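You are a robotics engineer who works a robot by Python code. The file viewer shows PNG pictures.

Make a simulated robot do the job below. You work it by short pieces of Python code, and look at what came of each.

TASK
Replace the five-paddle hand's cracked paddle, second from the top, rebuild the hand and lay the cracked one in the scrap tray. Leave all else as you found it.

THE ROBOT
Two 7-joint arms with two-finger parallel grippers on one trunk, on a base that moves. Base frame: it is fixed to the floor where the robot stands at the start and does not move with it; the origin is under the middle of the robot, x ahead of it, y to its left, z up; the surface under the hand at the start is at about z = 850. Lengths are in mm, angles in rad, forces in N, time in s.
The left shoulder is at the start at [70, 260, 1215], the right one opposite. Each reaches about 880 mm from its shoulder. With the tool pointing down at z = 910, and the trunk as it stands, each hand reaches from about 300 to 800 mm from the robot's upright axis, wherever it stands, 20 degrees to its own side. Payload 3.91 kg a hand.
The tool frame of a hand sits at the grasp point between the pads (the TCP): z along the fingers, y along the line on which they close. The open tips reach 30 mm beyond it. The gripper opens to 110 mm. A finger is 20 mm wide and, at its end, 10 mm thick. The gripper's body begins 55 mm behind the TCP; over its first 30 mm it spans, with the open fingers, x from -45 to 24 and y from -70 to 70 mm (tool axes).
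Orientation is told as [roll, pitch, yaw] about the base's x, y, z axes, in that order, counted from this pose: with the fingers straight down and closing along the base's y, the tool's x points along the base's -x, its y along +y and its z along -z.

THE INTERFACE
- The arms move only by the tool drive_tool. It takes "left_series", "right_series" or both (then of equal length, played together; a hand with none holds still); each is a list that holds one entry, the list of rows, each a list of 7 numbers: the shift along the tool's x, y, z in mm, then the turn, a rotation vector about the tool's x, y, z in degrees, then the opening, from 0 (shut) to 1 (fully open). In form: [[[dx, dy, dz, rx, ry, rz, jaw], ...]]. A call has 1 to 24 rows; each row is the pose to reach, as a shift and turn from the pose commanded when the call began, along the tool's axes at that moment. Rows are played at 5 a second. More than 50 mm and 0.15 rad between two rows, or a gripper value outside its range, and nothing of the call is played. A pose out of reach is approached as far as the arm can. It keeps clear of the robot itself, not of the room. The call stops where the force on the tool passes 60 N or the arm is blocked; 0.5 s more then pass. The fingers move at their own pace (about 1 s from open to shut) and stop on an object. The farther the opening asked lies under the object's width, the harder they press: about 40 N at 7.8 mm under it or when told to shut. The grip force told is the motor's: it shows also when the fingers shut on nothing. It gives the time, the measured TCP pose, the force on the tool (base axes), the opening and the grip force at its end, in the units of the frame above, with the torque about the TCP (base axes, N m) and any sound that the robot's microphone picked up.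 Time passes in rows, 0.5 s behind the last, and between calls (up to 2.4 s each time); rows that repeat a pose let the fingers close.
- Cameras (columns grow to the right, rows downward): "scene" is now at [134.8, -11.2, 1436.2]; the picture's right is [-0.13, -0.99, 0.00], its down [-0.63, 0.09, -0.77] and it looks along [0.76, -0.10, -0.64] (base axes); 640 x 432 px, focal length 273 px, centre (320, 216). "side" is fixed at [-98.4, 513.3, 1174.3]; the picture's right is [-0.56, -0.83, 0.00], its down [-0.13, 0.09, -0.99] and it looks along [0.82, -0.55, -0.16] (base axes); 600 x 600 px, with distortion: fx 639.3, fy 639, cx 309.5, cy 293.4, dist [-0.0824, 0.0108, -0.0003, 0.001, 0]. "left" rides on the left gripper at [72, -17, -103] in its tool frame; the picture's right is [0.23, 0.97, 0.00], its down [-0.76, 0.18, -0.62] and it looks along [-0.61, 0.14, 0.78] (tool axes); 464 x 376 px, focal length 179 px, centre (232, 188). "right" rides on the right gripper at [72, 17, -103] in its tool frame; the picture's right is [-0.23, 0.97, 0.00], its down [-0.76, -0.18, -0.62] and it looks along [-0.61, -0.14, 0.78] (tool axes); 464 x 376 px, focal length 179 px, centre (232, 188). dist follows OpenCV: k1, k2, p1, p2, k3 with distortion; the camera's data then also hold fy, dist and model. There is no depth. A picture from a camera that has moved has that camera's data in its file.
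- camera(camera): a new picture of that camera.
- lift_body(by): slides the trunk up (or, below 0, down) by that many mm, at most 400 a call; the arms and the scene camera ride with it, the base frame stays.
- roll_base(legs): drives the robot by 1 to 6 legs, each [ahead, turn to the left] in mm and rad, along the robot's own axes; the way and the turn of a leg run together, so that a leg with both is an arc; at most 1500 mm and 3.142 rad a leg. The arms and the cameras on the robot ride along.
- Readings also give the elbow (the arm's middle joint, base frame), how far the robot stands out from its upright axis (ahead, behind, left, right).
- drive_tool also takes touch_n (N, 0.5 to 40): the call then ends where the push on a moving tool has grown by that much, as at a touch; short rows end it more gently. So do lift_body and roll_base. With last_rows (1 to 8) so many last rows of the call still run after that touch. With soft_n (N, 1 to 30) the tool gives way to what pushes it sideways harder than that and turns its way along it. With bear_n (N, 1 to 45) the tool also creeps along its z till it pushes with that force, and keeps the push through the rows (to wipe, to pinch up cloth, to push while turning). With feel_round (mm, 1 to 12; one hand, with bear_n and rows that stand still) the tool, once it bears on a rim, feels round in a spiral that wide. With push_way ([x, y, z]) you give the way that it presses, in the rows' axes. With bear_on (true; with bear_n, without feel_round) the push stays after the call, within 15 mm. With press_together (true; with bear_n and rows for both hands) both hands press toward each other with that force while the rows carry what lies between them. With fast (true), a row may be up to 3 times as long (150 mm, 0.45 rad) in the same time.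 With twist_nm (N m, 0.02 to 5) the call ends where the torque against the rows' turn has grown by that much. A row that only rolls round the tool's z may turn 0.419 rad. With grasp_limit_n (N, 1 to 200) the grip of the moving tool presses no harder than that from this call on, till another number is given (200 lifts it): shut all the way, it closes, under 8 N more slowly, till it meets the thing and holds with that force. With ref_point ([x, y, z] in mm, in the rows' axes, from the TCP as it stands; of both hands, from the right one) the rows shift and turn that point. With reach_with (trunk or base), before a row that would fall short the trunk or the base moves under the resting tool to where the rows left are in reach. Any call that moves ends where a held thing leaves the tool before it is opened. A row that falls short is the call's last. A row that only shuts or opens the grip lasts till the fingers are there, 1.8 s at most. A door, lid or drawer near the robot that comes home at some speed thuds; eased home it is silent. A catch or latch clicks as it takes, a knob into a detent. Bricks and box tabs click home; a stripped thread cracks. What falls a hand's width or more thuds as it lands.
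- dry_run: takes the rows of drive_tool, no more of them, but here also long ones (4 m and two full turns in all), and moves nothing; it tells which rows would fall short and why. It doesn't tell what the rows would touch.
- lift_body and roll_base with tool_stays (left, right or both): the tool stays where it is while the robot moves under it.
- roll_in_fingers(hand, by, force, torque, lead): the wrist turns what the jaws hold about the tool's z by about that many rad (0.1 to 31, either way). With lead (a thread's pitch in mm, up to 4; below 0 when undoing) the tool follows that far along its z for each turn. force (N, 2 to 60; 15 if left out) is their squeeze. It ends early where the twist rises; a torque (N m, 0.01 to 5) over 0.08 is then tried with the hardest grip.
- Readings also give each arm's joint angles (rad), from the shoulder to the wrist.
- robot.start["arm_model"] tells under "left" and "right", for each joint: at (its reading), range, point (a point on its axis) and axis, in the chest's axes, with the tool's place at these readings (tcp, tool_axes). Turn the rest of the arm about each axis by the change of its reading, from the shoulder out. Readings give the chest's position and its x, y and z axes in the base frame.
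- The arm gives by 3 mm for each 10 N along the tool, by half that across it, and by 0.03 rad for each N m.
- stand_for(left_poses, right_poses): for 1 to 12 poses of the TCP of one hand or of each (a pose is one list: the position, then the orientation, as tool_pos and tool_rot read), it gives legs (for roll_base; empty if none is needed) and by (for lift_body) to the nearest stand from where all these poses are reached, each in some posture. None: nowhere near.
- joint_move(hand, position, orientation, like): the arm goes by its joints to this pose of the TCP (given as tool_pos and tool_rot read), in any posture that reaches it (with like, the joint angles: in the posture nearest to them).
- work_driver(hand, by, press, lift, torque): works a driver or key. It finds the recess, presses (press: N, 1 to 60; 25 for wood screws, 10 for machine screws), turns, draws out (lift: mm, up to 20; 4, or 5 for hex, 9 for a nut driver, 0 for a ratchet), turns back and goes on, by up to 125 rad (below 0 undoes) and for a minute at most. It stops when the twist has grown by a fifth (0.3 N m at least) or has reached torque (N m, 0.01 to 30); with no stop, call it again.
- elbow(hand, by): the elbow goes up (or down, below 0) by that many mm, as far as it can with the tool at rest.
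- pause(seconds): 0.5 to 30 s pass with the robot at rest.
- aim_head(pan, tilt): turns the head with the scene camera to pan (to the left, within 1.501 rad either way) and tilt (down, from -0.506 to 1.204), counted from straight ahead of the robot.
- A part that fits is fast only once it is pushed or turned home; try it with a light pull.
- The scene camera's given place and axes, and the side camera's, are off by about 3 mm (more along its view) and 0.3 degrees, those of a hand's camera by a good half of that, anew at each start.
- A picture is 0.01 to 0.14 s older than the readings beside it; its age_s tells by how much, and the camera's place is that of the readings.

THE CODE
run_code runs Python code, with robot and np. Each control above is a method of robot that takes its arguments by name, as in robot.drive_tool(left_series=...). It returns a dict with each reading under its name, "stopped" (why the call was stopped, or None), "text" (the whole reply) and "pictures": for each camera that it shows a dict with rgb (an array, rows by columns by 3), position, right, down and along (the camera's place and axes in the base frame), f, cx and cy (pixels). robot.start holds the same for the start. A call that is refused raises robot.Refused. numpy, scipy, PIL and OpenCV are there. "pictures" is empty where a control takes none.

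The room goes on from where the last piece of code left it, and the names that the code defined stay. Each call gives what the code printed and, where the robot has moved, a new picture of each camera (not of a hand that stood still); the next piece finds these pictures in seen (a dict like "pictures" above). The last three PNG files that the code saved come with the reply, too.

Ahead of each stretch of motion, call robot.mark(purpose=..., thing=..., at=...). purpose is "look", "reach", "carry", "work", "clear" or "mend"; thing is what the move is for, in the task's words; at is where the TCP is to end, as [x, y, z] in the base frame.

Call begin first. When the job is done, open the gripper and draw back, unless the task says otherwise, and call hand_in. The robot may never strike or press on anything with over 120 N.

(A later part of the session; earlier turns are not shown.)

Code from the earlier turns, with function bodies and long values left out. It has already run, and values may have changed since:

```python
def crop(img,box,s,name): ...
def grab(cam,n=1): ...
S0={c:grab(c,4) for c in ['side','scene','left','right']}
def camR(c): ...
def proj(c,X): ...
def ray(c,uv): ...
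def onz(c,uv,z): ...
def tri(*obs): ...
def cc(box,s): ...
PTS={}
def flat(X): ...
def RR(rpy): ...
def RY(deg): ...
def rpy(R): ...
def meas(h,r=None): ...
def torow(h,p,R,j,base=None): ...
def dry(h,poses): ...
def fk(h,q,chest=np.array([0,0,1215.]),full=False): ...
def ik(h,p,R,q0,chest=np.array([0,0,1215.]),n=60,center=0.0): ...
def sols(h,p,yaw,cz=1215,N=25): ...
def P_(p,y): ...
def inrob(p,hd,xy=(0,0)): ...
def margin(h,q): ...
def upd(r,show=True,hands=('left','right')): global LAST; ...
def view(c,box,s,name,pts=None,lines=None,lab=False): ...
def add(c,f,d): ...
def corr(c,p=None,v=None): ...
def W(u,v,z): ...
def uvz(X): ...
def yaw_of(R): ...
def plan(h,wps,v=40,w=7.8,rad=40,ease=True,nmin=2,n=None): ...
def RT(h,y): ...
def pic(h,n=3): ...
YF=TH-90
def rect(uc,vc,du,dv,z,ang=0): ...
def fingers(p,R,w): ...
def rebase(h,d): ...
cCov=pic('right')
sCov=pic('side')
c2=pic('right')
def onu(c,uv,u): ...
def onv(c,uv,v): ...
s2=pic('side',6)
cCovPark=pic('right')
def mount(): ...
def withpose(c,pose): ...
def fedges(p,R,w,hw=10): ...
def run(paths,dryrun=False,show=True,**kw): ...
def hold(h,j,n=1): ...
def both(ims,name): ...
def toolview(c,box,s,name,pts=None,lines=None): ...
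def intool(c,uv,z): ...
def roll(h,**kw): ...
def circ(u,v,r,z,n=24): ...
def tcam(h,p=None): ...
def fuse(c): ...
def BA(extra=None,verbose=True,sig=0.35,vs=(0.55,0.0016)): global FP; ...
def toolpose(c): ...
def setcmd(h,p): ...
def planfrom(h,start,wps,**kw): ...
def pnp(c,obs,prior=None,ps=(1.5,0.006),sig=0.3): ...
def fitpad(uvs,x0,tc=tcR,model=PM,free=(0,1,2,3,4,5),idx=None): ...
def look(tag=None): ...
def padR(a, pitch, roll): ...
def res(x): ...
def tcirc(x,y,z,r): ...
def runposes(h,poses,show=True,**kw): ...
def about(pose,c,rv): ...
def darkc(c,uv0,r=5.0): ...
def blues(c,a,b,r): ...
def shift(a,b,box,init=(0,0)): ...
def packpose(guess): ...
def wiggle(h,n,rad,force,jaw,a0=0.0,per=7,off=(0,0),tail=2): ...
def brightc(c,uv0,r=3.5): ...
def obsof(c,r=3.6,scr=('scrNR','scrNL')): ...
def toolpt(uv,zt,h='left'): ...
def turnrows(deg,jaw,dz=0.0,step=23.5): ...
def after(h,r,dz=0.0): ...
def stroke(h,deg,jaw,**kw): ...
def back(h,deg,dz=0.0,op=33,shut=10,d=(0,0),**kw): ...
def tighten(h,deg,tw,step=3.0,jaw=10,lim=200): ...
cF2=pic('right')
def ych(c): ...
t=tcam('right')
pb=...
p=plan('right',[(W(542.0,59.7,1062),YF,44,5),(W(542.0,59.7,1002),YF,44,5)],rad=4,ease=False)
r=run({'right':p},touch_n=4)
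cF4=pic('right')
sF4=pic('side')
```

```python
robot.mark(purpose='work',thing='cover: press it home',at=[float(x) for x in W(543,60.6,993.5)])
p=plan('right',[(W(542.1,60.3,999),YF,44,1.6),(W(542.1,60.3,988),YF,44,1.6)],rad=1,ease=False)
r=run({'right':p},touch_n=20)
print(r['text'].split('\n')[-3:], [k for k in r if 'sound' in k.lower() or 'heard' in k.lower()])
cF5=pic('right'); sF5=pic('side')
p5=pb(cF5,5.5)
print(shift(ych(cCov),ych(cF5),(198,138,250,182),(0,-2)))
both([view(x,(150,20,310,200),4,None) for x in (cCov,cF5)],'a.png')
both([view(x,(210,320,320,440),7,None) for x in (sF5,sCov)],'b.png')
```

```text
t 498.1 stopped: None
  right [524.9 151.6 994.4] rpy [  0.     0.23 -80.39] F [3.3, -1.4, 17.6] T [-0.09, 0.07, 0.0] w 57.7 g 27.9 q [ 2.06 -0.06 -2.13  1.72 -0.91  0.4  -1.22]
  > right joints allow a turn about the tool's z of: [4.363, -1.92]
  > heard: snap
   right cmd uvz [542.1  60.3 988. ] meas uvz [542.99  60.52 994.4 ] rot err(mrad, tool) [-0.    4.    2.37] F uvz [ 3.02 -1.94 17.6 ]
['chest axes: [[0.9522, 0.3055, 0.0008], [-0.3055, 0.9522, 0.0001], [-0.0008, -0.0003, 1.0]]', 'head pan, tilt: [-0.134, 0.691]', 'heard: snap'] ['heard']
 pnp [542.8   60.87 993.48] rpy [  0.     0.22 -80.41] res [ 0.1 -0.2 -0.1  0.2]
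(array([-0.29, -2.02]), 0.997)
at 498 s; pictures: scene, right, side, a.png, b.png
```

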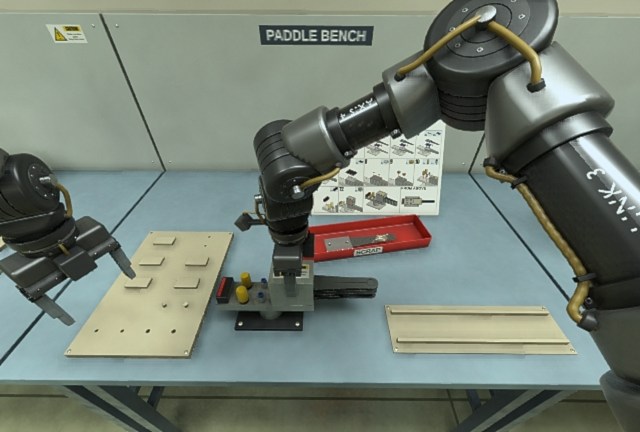

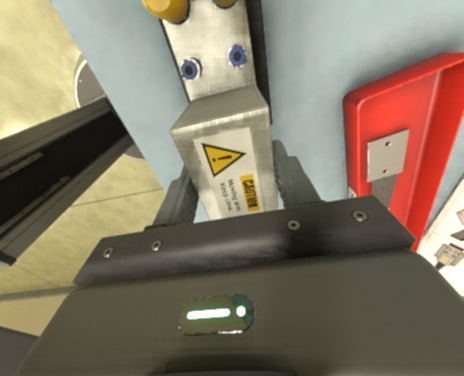

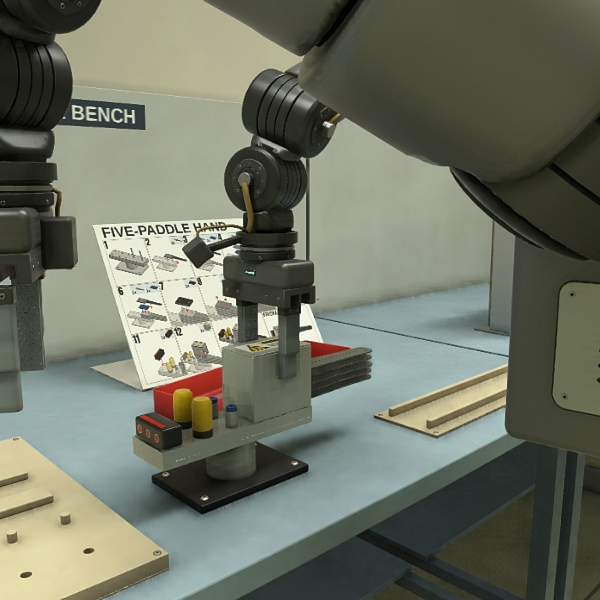

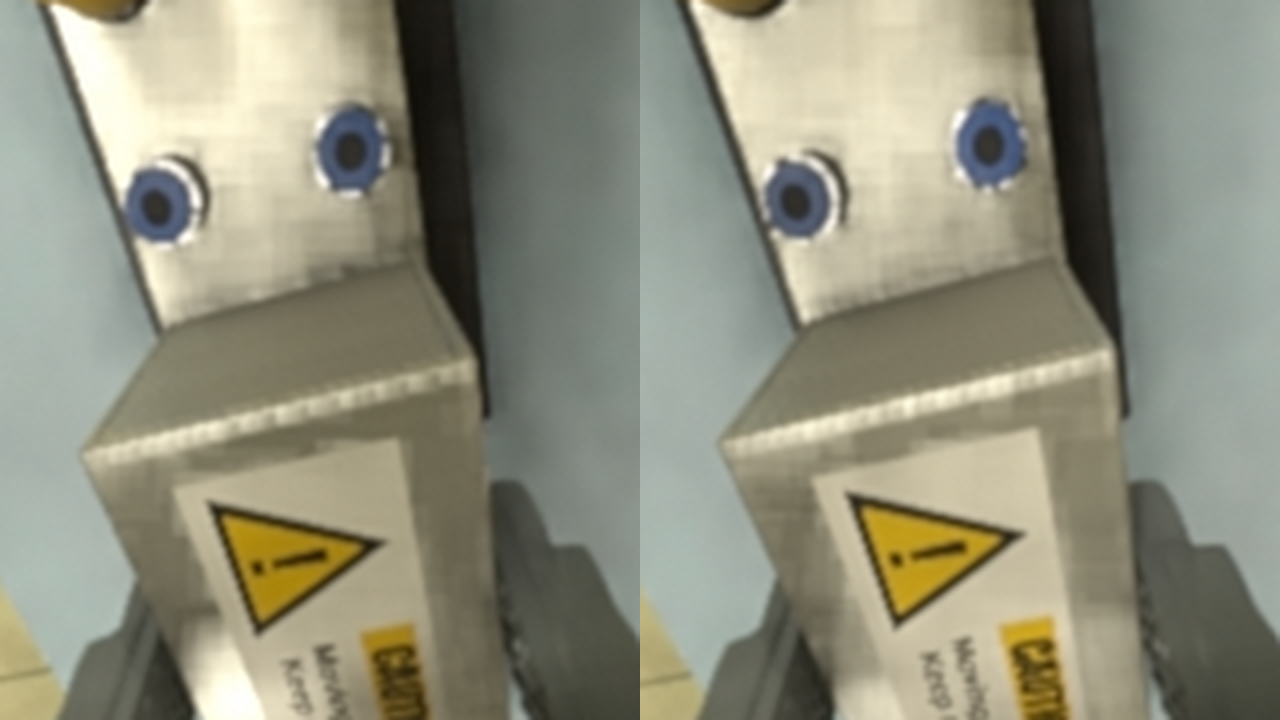

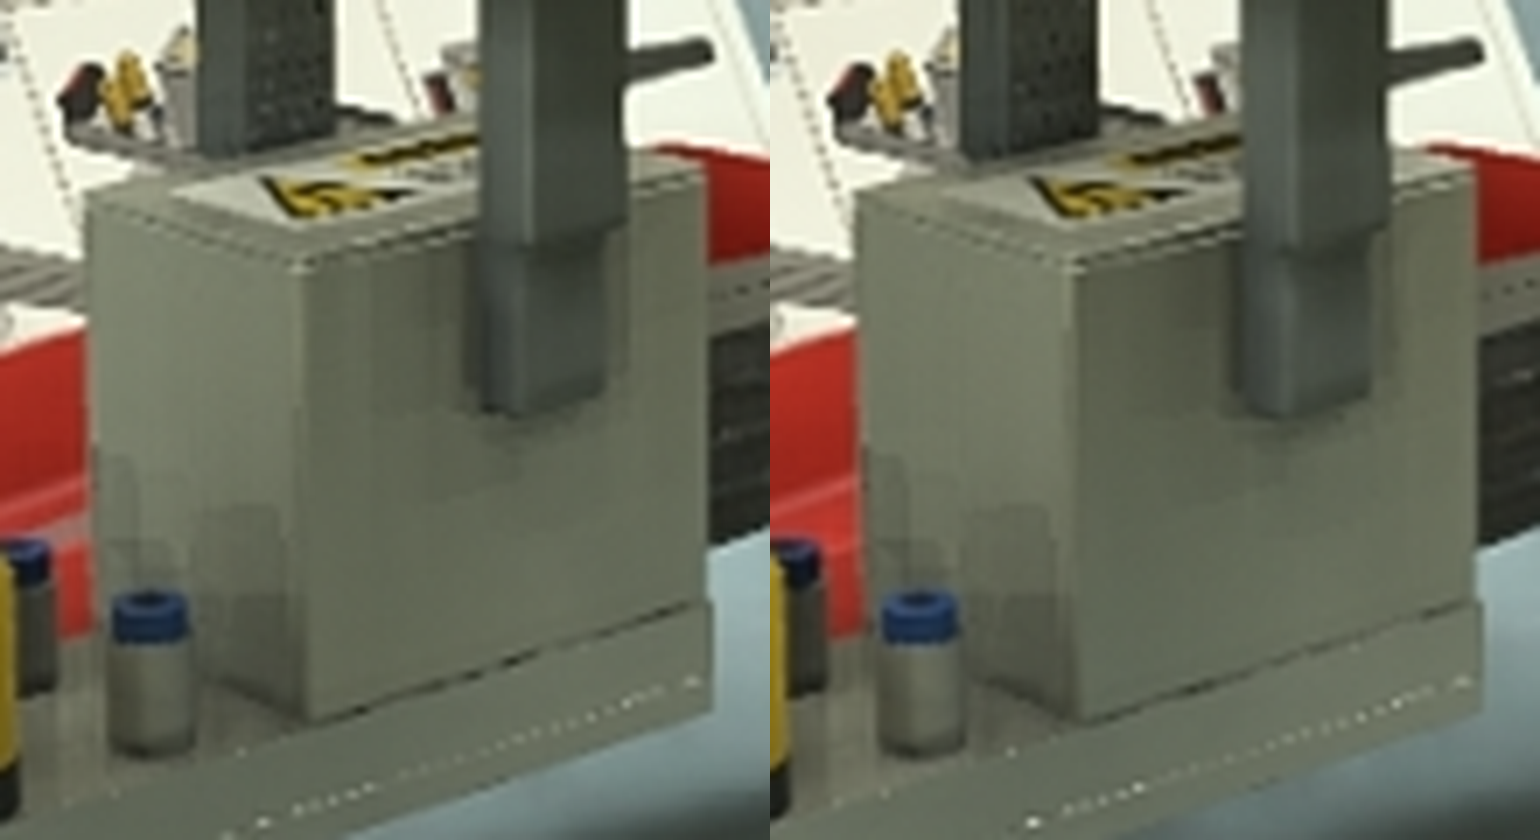

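```python
robot.mark(purpose='clear',thing='cover',at=[float(x) for x in W(490,-250,1080)])
p=[np.r_[W(542.1,60.3,993.5),YF,44],np.r_[W(542.1,60.3,994.5),YF,44],np.r_[W(542.1,60.3,994.5),YF,80]]
p+=planfrom('right',p[-1],[(W(542.1,60.3,1075),YF,84,22),(W(490,-250,1080),YF-10,90,36)],rad=32)
r=run({'right':p},dryrun=True)
if 'every row is in reach' in r['text']:
    r=run({'right':p},grasp_limit_n=200)
    sZ=pic('side'); scZ=pic('scene'); s00=dict(S0['side'],name='side')
    both([view(x,(120,300,400,520),3.4,None) for x in (sZ,s00)],'a.png')
    view(scZ,(200,190,480,345),6,'b.png')
    print('cover shift px',shift(s00,sZ,(226,340,312,420)))
    both([view(x,(0,0,640,432),1.5,None) for x in (scZ,dict(S0['scene'],name='scene'))],'c.png')
```

```text
17 rows; every row is in reach
t 502.3 stopped: None
  right [ 526.2 -163.  1079.7] rpy [ -0.17   0.46 -90.41] F [0.1, -0.1, 0.3] T [-0.01, 0.03, 0.02] w 89.9 g 0.0 q [ 2.4   0.8  -2.19  2.37 -1.18  0.41 -1.35]
  > right joints allow a turn about the tool's z of: [4.363, -1.571]
   right cmd uvz [ 490. -250. 1080.] meas uvz [ 491.   -249.76 1079.7 ] rot err(mrad, tool) [2.99 8.   2.83] F uvz [ 0.08 -0.12  0.3 ]
cover shift px (array([0.05, 0.09]), 0.98)
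at 502 s; pictures: scene, right, side, a.png, b.png, c.png
```

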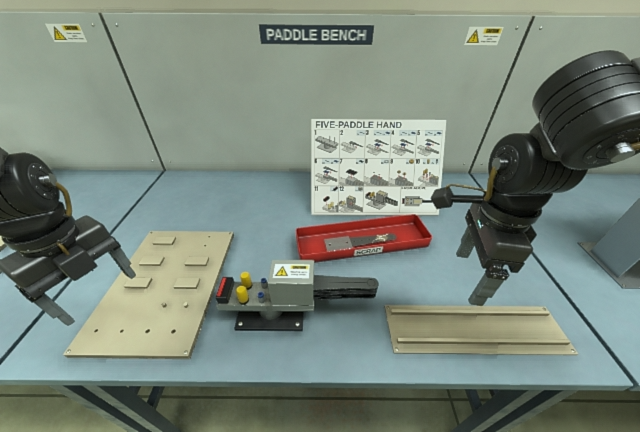

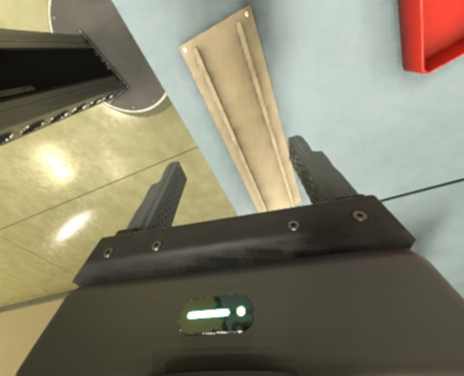

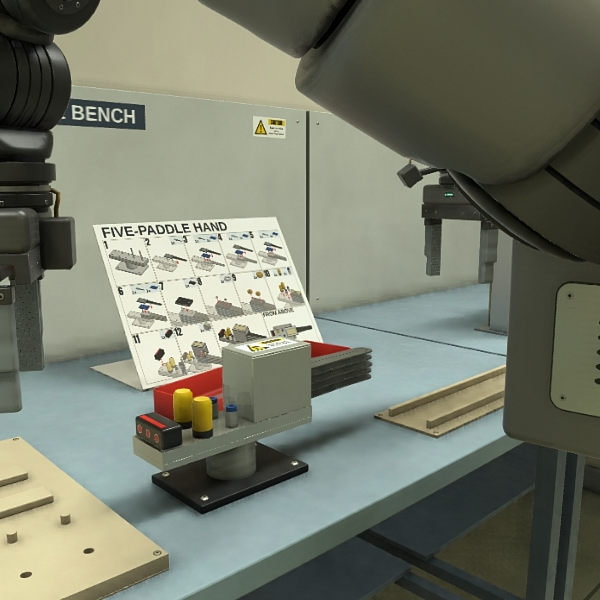

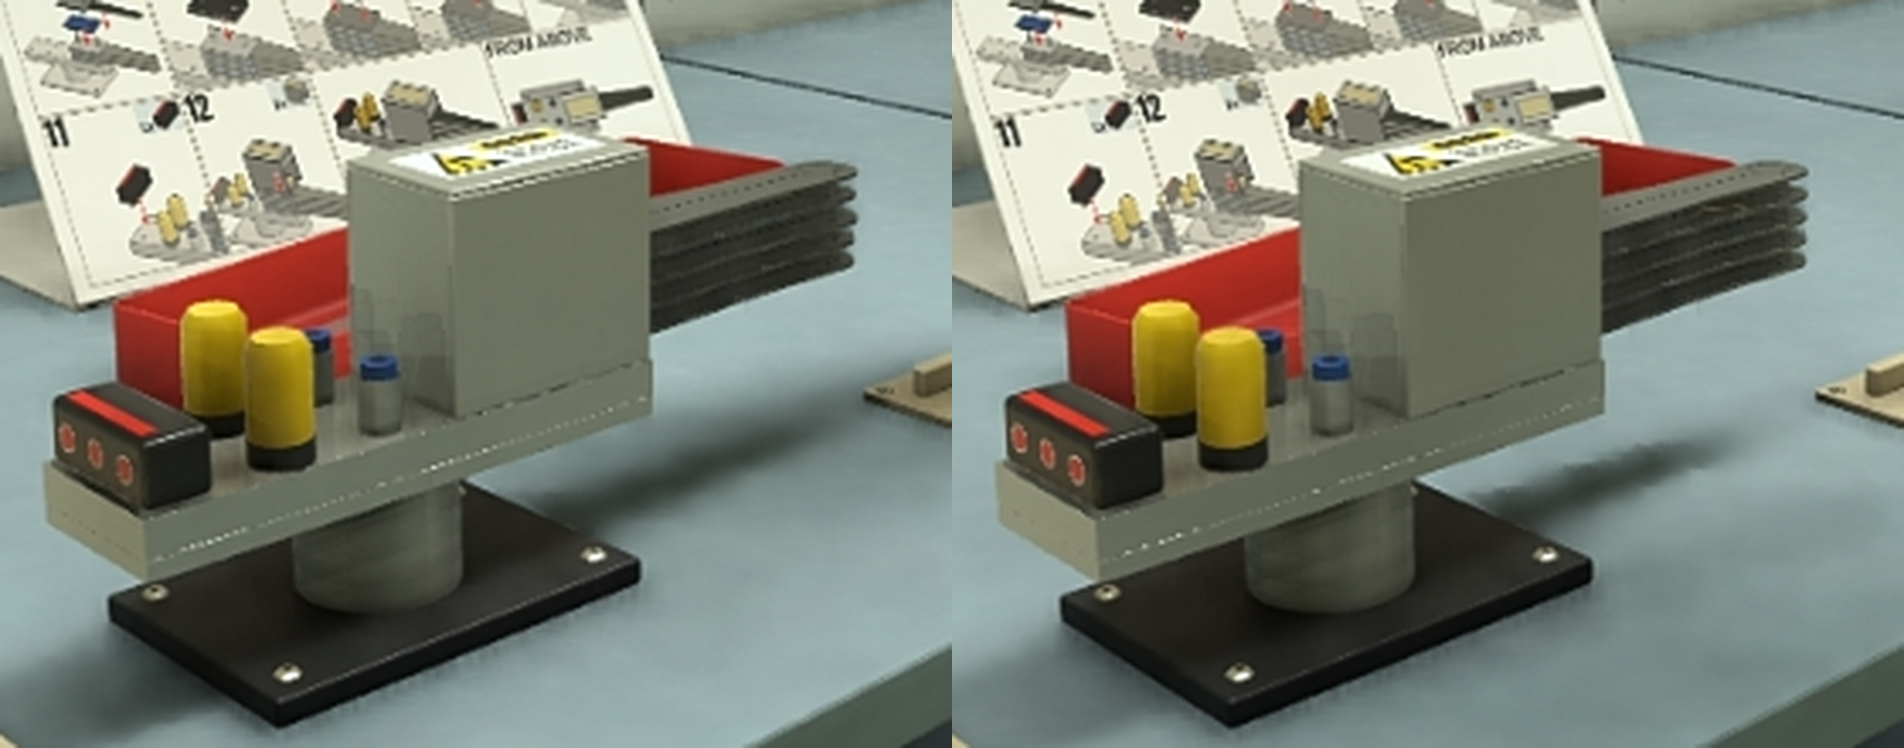

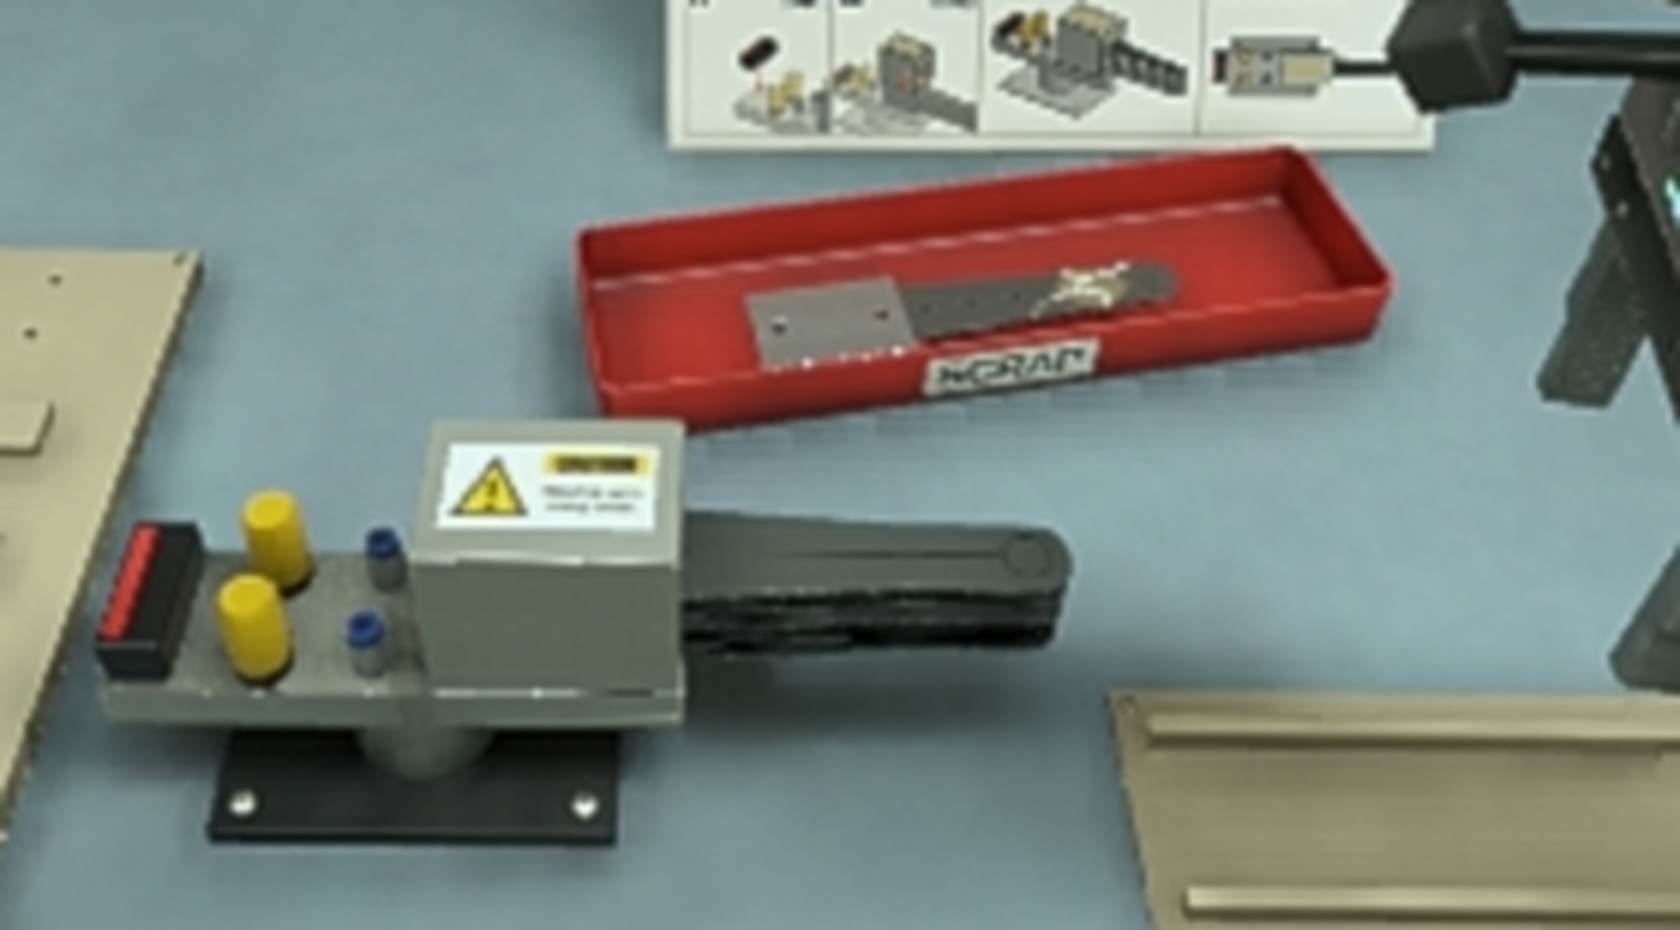

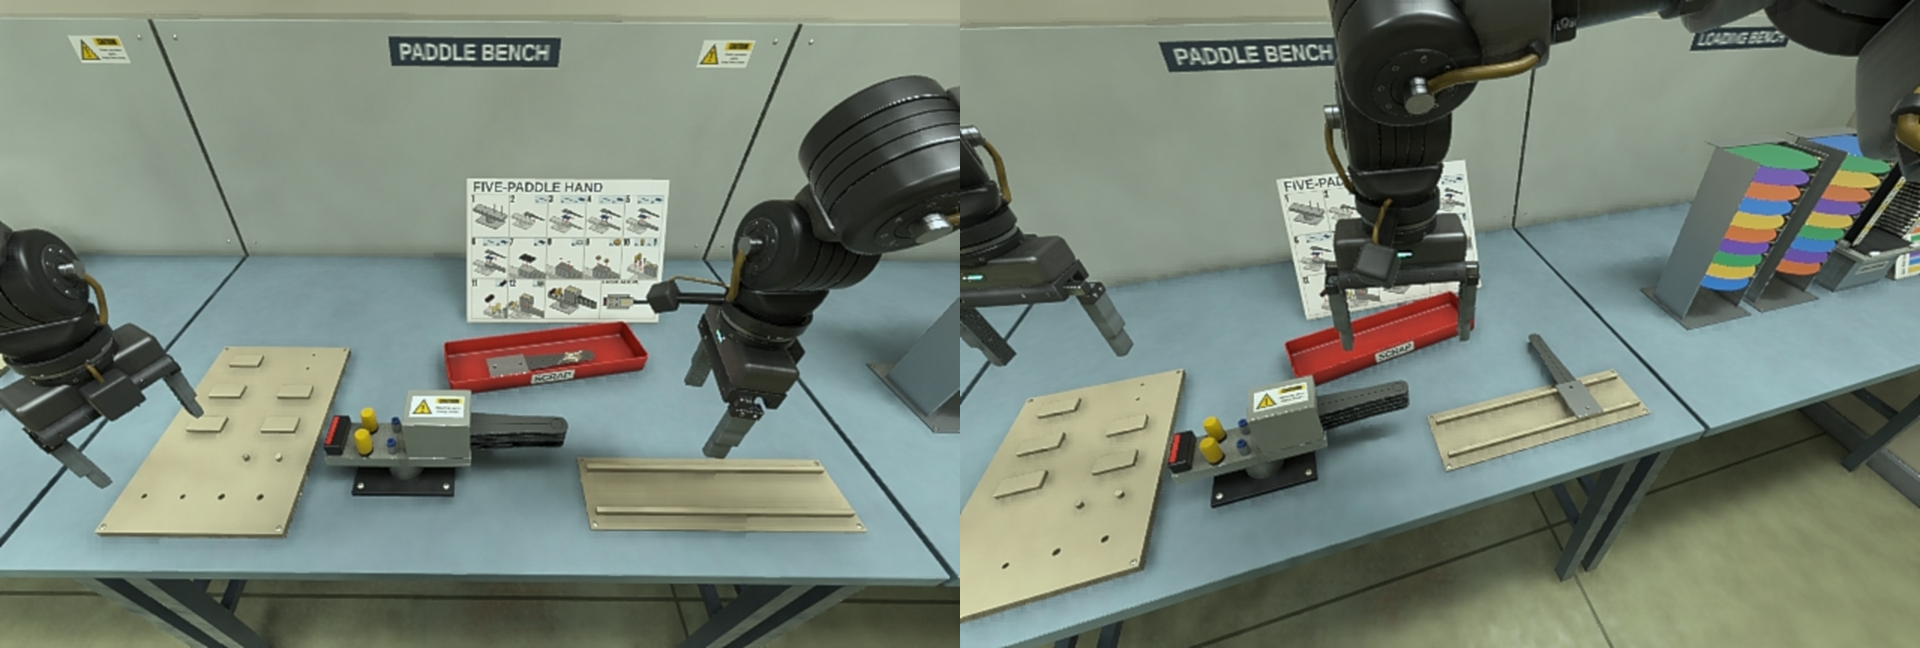

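Request:
hand_in()

```text
Handed in.
```

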